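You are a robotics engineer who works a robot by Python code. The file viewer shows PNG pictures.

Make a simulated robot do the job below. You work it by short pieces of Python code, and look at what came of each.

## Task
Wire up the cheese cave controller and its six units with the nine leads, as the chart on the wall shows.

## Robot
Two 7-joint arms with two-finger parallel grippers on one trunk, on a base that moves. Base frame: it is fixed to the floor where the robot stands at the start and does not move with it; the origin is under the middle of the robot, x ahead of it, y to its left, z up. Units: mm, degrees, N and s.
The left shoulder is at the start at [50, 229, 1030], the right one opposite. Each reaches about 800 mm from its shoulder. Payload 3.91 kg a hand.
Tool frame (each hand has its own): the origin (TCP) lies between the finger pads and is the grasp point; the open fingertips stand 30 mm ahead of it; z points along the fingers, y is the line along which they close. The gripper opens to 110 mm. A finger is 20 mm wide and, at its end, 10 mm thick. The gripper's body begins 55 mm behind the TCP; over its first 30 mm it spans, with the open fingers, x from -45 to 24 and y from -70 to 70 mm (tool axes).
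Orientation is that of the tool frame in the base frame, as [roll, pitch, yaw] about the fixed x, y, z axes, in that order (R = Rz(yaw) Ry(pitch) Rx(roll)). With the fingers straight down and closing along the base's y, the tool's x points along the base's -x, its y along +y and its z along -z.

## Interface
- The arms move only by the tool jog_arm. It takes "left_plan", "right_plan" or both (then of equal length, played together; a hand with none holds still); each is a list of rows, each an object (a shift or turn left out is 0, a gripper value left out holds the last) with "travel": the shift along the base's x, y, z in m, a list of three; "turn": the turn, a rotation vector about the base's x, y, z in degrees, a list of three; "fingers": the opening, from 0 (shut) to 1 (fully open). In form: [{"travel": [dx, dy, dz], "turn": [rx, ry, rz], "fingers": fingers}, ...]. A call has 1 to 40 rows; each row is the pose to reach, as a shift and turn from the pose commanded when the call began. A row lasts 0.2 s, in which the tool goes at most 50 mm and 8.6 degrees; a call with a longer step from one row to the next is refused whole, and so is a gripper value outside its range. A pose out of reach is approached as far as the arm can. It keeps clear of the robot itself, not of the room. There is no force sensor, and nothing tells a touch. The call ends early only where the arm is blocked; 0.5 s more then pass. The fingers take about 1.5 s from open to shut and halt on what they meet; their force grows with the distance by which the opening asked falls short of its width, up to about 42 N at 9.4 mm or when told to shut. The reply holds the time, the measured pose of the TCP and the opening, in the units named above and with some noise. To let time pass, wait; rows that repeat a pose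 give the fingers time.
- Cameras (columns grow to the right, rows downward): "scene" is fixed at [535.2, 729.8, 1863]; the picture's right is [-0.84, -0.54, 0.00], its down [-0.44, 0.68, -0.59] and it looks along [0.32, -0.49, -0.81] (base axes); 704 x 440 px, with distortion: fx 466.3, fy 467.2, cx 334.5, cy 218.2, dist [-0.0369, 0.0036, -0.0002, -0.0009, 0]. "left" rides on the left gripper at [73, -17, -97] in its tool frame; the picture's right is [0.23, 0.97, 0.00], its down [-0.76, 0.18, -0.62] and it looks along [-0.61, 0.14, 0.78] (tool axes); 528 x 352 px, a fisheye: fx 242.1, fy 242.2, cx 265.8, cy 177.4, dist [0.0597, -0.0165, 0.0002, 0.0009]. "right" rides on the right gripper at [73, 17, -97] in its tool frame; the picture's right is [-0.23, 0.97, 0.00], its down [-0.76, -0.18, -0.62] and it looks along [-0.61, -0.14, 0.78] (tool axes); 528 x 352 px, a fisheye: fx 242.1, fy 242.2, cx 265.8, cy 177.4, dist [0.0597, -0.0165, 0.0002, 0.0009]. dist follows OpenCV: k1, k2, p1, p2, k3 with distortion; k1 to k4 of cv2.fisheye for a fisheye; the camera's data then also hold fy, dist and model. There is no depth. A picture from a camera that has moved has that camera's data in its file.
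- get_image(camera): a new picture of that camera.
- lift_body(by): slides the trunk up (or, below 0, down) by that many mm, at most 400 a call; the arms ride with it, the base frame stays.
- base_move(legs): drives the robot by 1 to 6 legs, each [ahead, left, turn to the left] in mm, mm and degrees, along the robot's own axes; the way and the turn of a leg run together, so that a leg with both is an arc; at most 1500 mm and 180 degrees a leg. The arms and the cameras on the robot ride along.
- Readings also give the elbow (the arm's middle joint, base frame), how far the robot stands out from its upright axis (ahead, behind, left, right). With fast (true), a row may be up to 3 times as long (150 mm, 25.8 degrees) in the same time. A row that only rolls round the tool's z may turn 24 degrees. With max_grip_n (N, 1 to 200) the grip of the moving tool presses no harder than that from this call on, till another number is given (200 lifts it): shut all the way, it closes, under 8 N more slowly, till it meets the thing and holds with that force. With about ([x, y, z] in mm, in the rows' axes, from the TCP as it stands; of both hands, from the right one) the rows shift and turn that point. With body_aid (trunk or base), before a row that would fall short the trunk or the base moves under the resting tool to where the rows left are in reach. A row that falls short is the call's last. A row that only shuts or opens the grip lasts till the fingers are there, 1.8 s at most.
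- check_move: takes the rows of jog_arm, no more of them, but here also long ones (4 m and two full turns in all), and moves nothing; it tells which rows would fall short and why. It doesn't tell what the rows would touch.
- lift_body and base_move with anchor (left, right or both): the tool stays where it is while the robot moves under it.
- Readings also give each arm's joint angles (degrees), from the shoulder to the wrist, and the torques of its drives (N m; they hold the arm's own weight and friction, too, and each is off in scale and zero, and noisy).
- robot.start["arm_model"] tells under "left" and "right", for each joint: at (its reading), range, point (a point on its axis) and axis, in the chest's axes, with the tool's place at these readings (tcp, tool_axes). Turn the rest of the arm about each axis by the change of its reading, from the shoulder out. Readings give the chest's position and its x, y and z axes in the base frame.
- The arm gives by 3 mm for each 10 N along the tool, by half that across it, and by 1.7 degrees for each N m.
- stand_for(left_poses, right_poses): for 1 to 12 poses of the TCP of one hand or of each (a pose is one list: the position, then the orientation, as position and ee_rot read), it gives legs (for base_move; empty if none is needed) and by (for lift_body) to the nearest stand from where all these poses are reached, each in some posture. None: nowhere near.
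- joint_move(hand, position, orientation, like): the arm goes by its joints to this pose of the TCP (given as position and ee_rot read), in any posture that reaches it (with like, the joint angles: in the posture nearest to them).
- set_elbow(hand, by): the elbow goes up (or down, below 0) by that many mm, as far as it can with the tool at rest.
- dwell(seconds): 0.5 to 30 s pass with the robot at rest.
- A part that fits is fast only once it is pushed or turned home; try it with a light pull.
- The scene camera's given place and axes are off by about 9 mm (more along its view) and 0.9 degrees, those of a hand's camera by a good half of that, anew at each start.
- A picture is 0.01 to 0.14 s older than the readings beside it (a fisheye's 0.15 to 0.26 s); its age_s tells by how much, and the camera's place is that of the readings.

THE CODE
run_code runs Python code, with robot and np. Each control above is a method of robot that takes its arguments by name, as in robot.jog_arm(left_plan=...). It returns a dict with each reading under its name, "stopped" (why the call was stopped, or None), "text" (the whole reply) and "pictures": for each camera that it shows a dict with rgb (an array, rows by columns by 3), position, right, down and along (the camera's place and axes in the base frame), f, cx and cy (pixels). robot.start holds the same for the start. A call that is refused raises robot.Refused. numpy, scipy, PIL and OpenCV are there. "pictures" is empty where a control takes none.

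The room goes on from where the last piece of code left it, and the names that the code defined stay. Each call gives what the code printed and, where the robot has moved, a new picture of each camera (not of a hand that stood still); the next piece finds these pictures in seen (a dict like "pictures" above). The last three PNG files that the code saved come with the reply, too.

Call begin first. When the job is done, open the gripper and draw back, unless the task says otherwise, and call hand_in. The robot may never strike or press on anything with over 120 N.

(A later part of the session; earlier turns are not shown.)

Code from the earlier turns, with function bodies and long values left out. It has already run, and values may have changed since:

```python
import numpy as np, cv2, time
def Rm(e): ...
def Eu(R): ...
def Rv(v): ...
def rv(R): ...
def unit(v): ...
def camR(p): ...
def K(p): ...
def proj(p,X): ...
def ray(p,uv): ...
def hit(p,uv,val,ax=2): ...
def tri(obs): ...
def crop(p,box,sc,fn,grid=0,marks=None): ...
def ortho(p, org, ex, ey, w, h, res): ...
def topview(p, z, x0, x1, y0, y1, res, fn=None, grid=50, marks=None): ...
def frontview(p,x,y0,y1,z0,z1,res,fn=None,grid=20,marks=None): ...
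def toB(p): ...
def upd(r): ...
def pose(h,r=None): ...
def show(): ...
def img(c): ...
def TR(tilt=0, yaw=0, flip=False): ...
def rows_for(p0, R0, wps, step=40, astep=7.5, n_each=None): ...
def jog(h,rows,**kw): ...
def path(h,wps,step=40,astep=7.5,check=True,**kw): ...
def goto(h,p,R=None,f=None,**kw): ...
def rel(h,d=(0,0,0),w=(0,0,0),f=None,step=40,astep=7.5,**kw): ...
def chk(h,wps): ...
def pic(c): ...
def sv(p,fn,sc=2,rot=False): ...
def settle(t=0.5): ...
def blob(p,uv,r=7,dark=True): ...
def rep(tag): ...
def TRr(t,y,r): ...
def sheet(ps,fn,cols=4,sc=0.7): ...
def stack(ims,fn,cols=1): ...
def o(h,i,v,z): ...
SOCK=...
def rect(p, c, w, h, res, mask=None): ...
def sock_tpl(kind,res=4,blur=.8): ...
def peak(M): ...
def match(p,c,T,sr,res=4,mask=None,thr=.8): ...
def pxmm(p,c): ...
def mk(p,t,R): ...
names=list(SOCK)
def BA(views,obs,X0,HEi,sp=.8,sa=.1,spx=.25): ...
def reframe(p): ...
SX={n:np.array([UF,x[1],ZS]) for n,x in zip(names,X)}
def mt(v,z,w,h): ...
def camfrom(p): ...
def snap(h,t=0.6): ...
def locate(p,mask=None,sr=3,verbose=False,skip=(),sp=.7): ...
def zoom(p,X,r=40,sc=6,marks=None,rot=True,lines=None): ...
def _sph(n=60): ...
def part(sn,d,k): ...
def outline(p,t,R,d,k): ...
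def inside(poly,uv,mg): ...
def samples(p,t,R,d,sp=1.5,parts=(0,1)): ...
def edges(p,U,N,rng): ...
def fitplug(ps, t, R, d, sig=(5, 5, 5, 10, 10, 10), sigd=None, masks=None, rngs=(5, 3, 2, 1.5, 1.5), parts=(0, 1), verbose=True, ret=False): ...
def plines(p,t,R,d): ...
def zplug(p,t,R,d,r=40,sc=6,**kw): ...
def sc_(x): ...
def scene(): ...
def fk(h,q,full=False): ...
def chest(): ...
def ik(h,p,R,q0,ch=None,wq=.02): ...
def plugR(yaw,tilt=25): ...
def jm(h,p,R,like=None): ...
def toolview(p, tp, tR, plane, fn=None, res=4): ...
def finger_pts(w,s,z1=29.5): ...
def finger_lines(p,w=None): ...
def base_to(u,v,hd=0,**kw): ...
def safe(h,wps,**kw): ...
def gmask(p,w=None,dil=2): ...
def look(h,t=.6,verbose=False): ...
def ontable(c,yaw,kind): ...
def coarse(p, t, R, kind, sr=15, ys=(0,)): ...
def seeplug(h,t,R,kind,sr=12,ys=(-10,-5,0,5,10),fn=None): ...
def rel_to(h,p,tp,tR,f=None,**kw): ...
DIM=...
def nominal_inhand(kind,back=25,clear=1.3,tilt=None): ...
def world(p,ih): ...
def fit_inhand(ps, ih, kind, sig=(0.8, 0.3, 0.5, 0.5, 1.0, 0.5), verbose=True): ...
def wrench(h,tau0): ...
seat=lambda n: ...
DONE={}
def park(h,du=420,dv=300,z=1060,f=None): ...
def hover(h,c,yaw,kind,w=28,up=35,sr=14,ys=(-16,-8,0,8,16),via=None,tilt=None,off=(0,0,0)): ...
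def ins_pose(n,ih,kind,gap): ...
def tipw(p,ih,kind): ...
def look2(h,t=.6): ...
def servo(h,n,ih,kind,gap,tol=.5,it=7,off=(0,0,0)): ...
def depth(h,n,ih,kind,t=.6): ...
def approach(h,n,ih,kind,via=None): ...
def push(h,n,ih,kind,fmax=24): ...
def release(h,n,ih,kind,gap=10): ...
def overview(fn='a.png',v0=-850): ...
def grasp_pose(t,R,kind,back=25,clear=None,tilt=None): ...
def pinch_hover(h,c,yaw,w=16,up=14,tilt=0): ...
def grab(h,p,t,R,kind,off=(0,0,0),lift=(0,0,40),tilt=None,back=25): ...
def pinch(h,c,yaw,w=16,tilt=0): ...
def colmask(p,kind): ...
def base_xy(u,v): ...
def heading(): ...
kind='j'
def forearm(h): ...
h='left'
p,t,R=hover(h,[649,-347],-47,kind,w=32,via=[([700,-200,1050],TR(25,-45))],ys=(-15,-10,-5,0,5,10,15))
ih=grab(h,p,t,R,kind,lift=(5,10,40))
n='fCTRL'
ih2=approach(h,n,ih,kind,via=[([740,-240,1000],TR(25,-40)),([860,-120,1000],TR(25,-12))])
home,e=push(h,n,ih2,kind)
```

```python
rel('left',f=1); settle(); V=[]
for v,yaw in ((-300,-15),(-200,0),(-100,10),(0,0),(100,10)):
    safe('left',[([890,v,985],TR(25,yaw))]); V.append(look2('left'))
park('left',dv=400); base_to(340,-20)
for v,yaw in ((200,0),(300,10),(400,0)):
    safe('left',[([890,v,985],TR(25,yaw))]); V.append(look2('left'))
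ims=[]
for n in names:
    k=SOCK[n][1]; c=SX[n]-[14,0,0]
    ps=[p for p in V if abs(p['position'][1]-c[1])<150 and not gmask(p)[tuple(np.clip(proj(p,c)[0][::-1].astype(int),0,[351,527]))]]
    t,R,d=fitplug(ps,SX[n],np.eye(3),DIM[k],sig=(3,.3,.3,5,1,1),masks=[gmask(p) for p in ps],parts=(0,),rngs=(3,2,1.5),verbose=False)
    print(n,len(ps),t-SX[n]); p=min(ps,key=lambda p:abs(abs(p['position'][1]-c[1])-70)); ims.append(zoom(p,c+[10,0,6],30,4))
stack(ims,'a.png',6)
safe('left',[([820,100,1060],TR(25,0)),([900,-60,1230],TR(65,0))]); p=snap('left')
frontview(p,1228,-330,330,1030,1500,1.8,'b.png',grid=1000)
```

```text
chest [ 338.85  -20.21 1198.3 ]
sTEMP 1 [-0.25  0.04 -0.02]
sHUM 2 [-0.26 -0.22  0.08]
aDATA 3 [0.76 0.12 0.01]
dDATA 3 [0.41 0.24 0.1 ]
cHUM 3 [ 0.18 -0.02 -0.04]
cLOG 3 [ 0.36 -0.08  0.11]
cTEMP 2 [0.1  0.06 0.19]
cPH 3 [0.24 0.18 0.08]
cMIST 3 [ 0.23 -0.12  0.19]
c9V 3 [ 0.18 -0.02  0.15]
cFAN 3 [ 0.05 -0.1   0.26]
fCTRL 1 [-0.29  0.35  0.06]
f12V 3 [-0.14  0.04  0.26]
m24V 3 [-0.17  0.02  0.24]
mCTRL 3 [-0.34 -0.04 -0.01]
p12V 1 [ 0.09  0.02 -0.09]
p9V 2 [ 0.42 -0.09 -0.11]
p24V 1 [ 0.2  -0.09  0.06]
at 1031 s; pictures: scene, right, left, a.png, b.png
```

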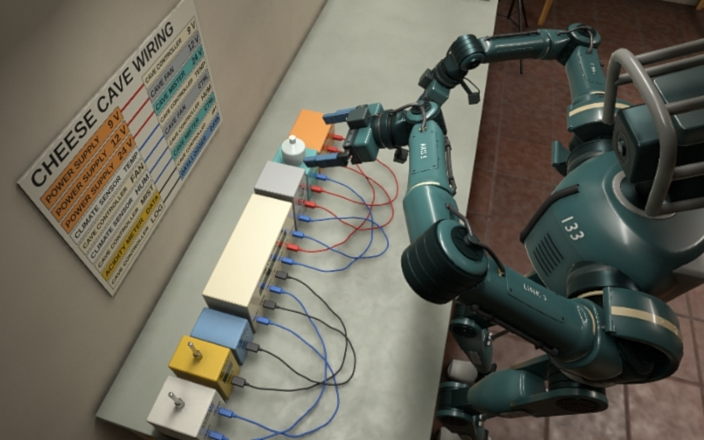

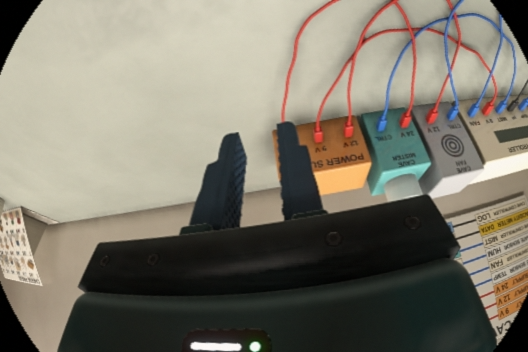

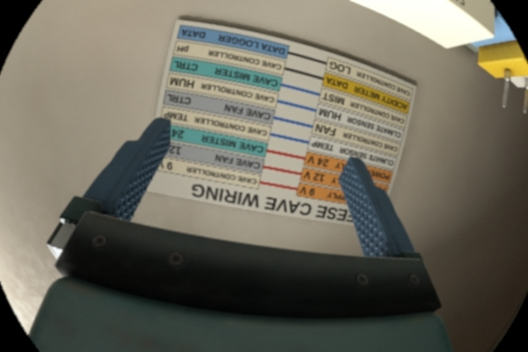

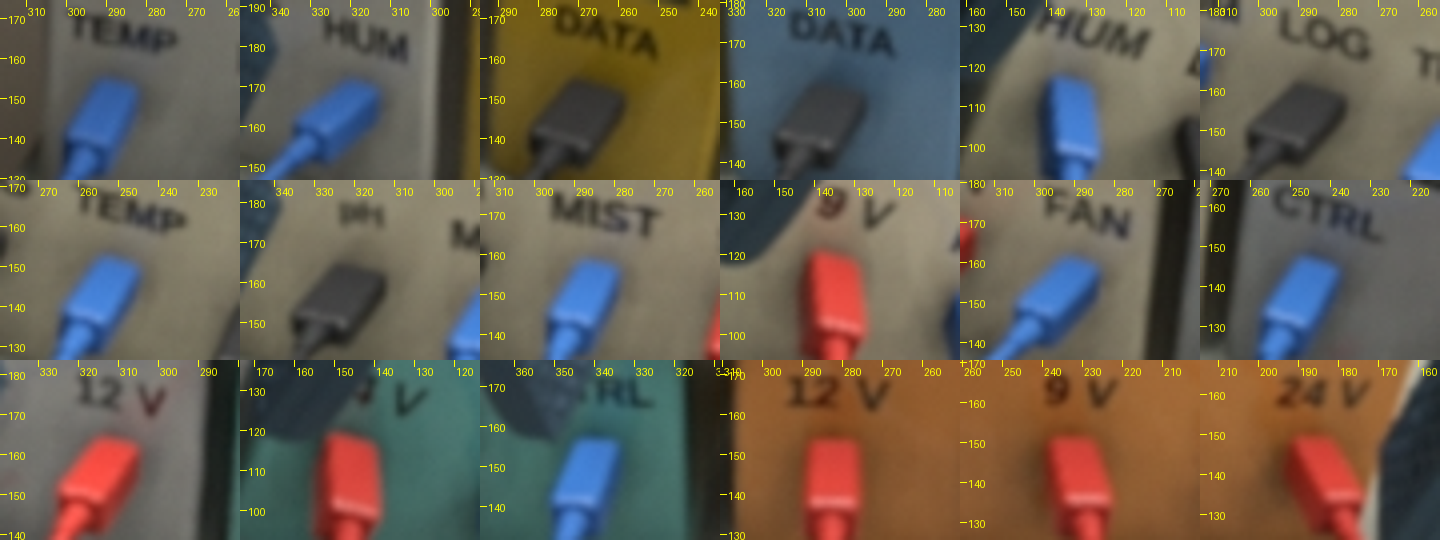

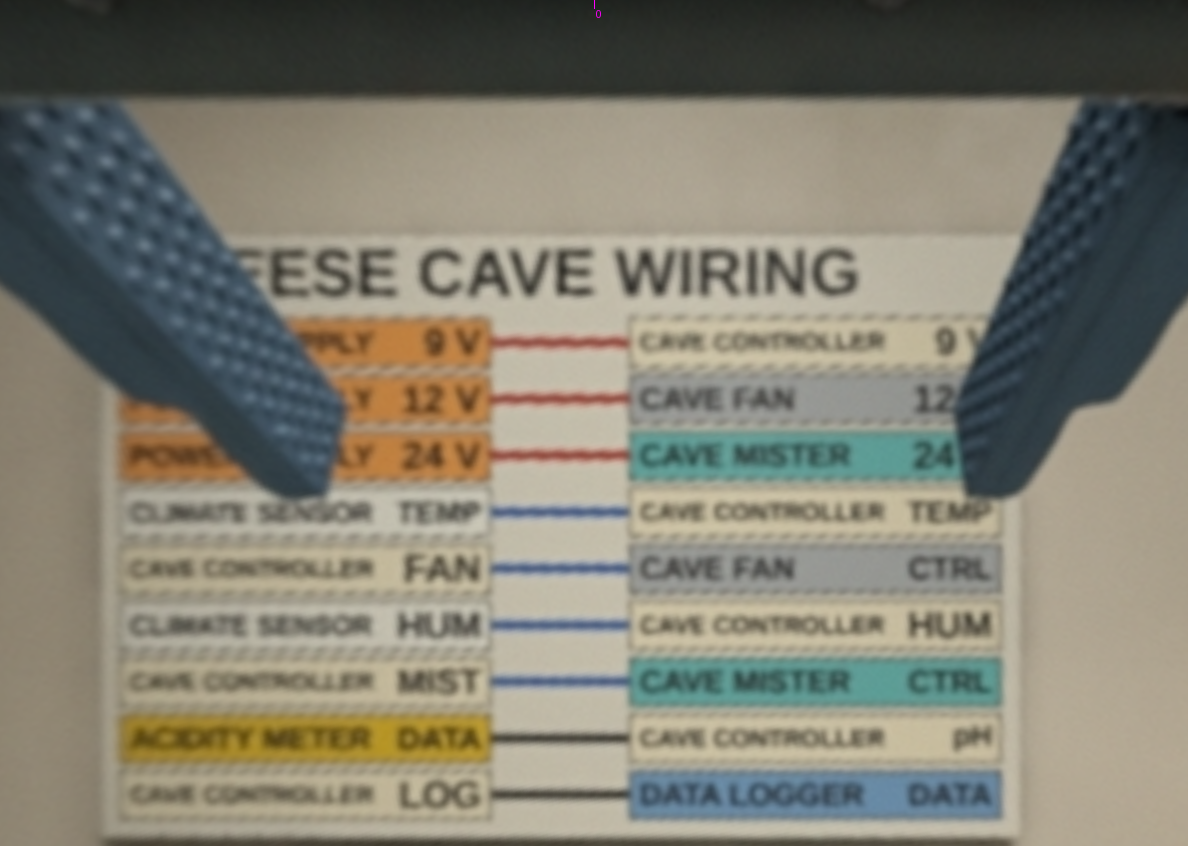

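```python
park('left',dv=280,z=1120,f=1); park('right',dv=280,z=1120,f=1); base_to(50,-20); settle(2)
sc=overview('a.png',v0=-600); show()
```

```text
!! off target left [4.41 4.11 1.4 ] 0.49601332414316945
chest [  52.35  -19.82 1200.1 ]
left [ 478.41  263.5  1121.3 ] [179.4   24.7  179.67] open 109.6 q [125.4, 70.8, -109.6, 125.9, 86.8, -80.7, 55.0] elb [ 209.89  493.51 1261.6 ]
right [ 470.43 -301.7  1121.5 ] [-179.9    24.9  -179.93] open 110.0 q [92.3, 70.1, -72.3, 126.8, 81.8, -91.5, 54.9] elb [ 219.43 -533.9  1208.4 ]
base [ 50.36 -19.14] -0.53 chest [  52.32  -19.92 1200.1 ] out [445.0, 295.0, 581.0, 579.0] t 1038.8
at 1039 s; pictures: scene, right, left, a.png
```

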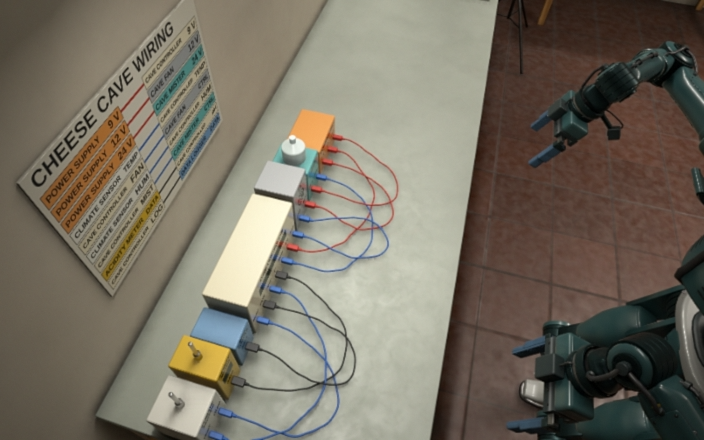

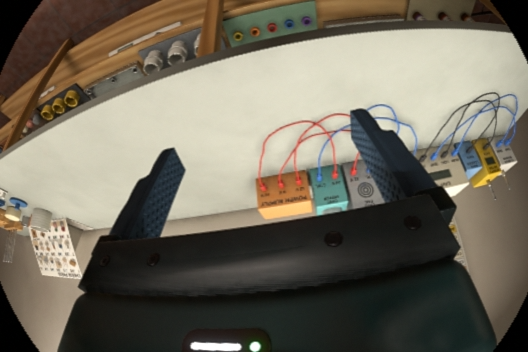

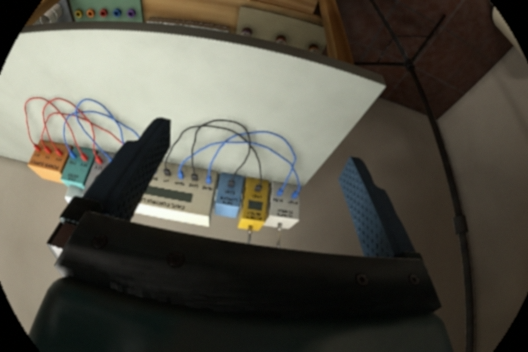

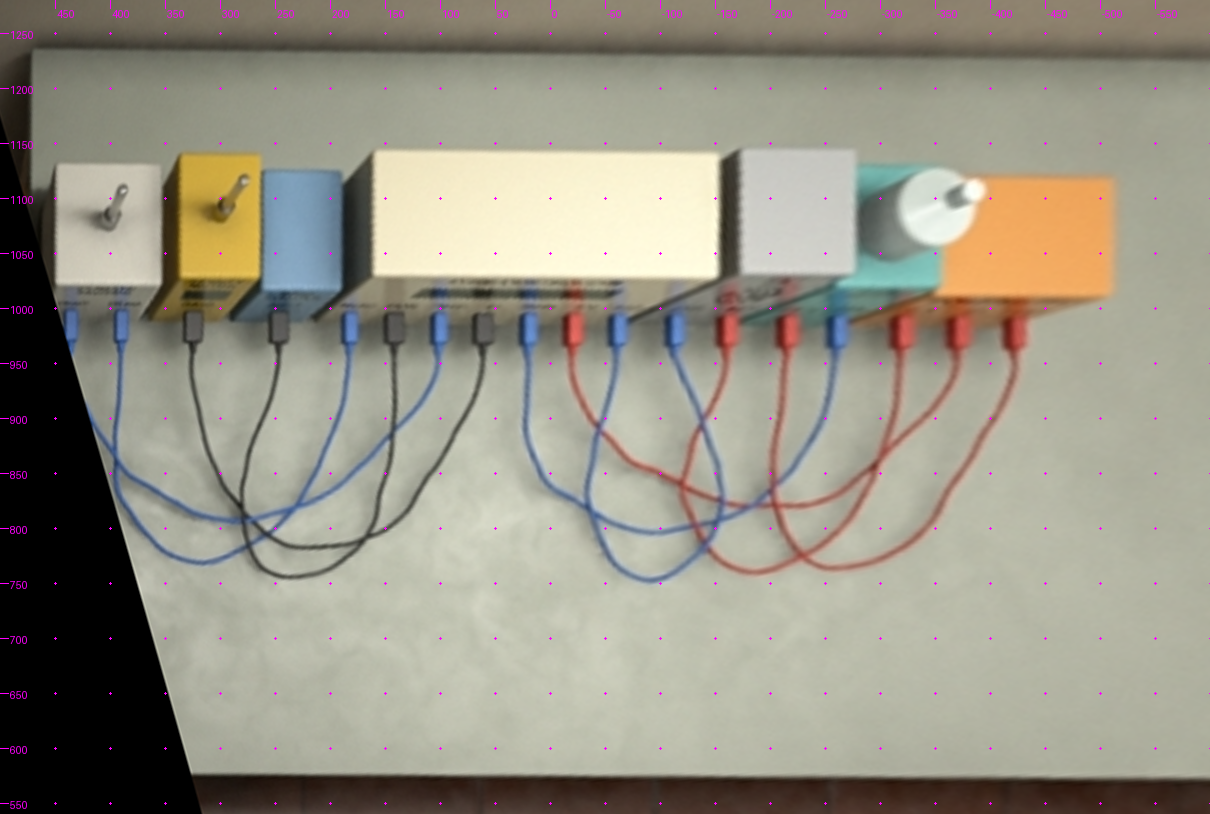

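Request:
hand_in()

```text
Handed in.
```

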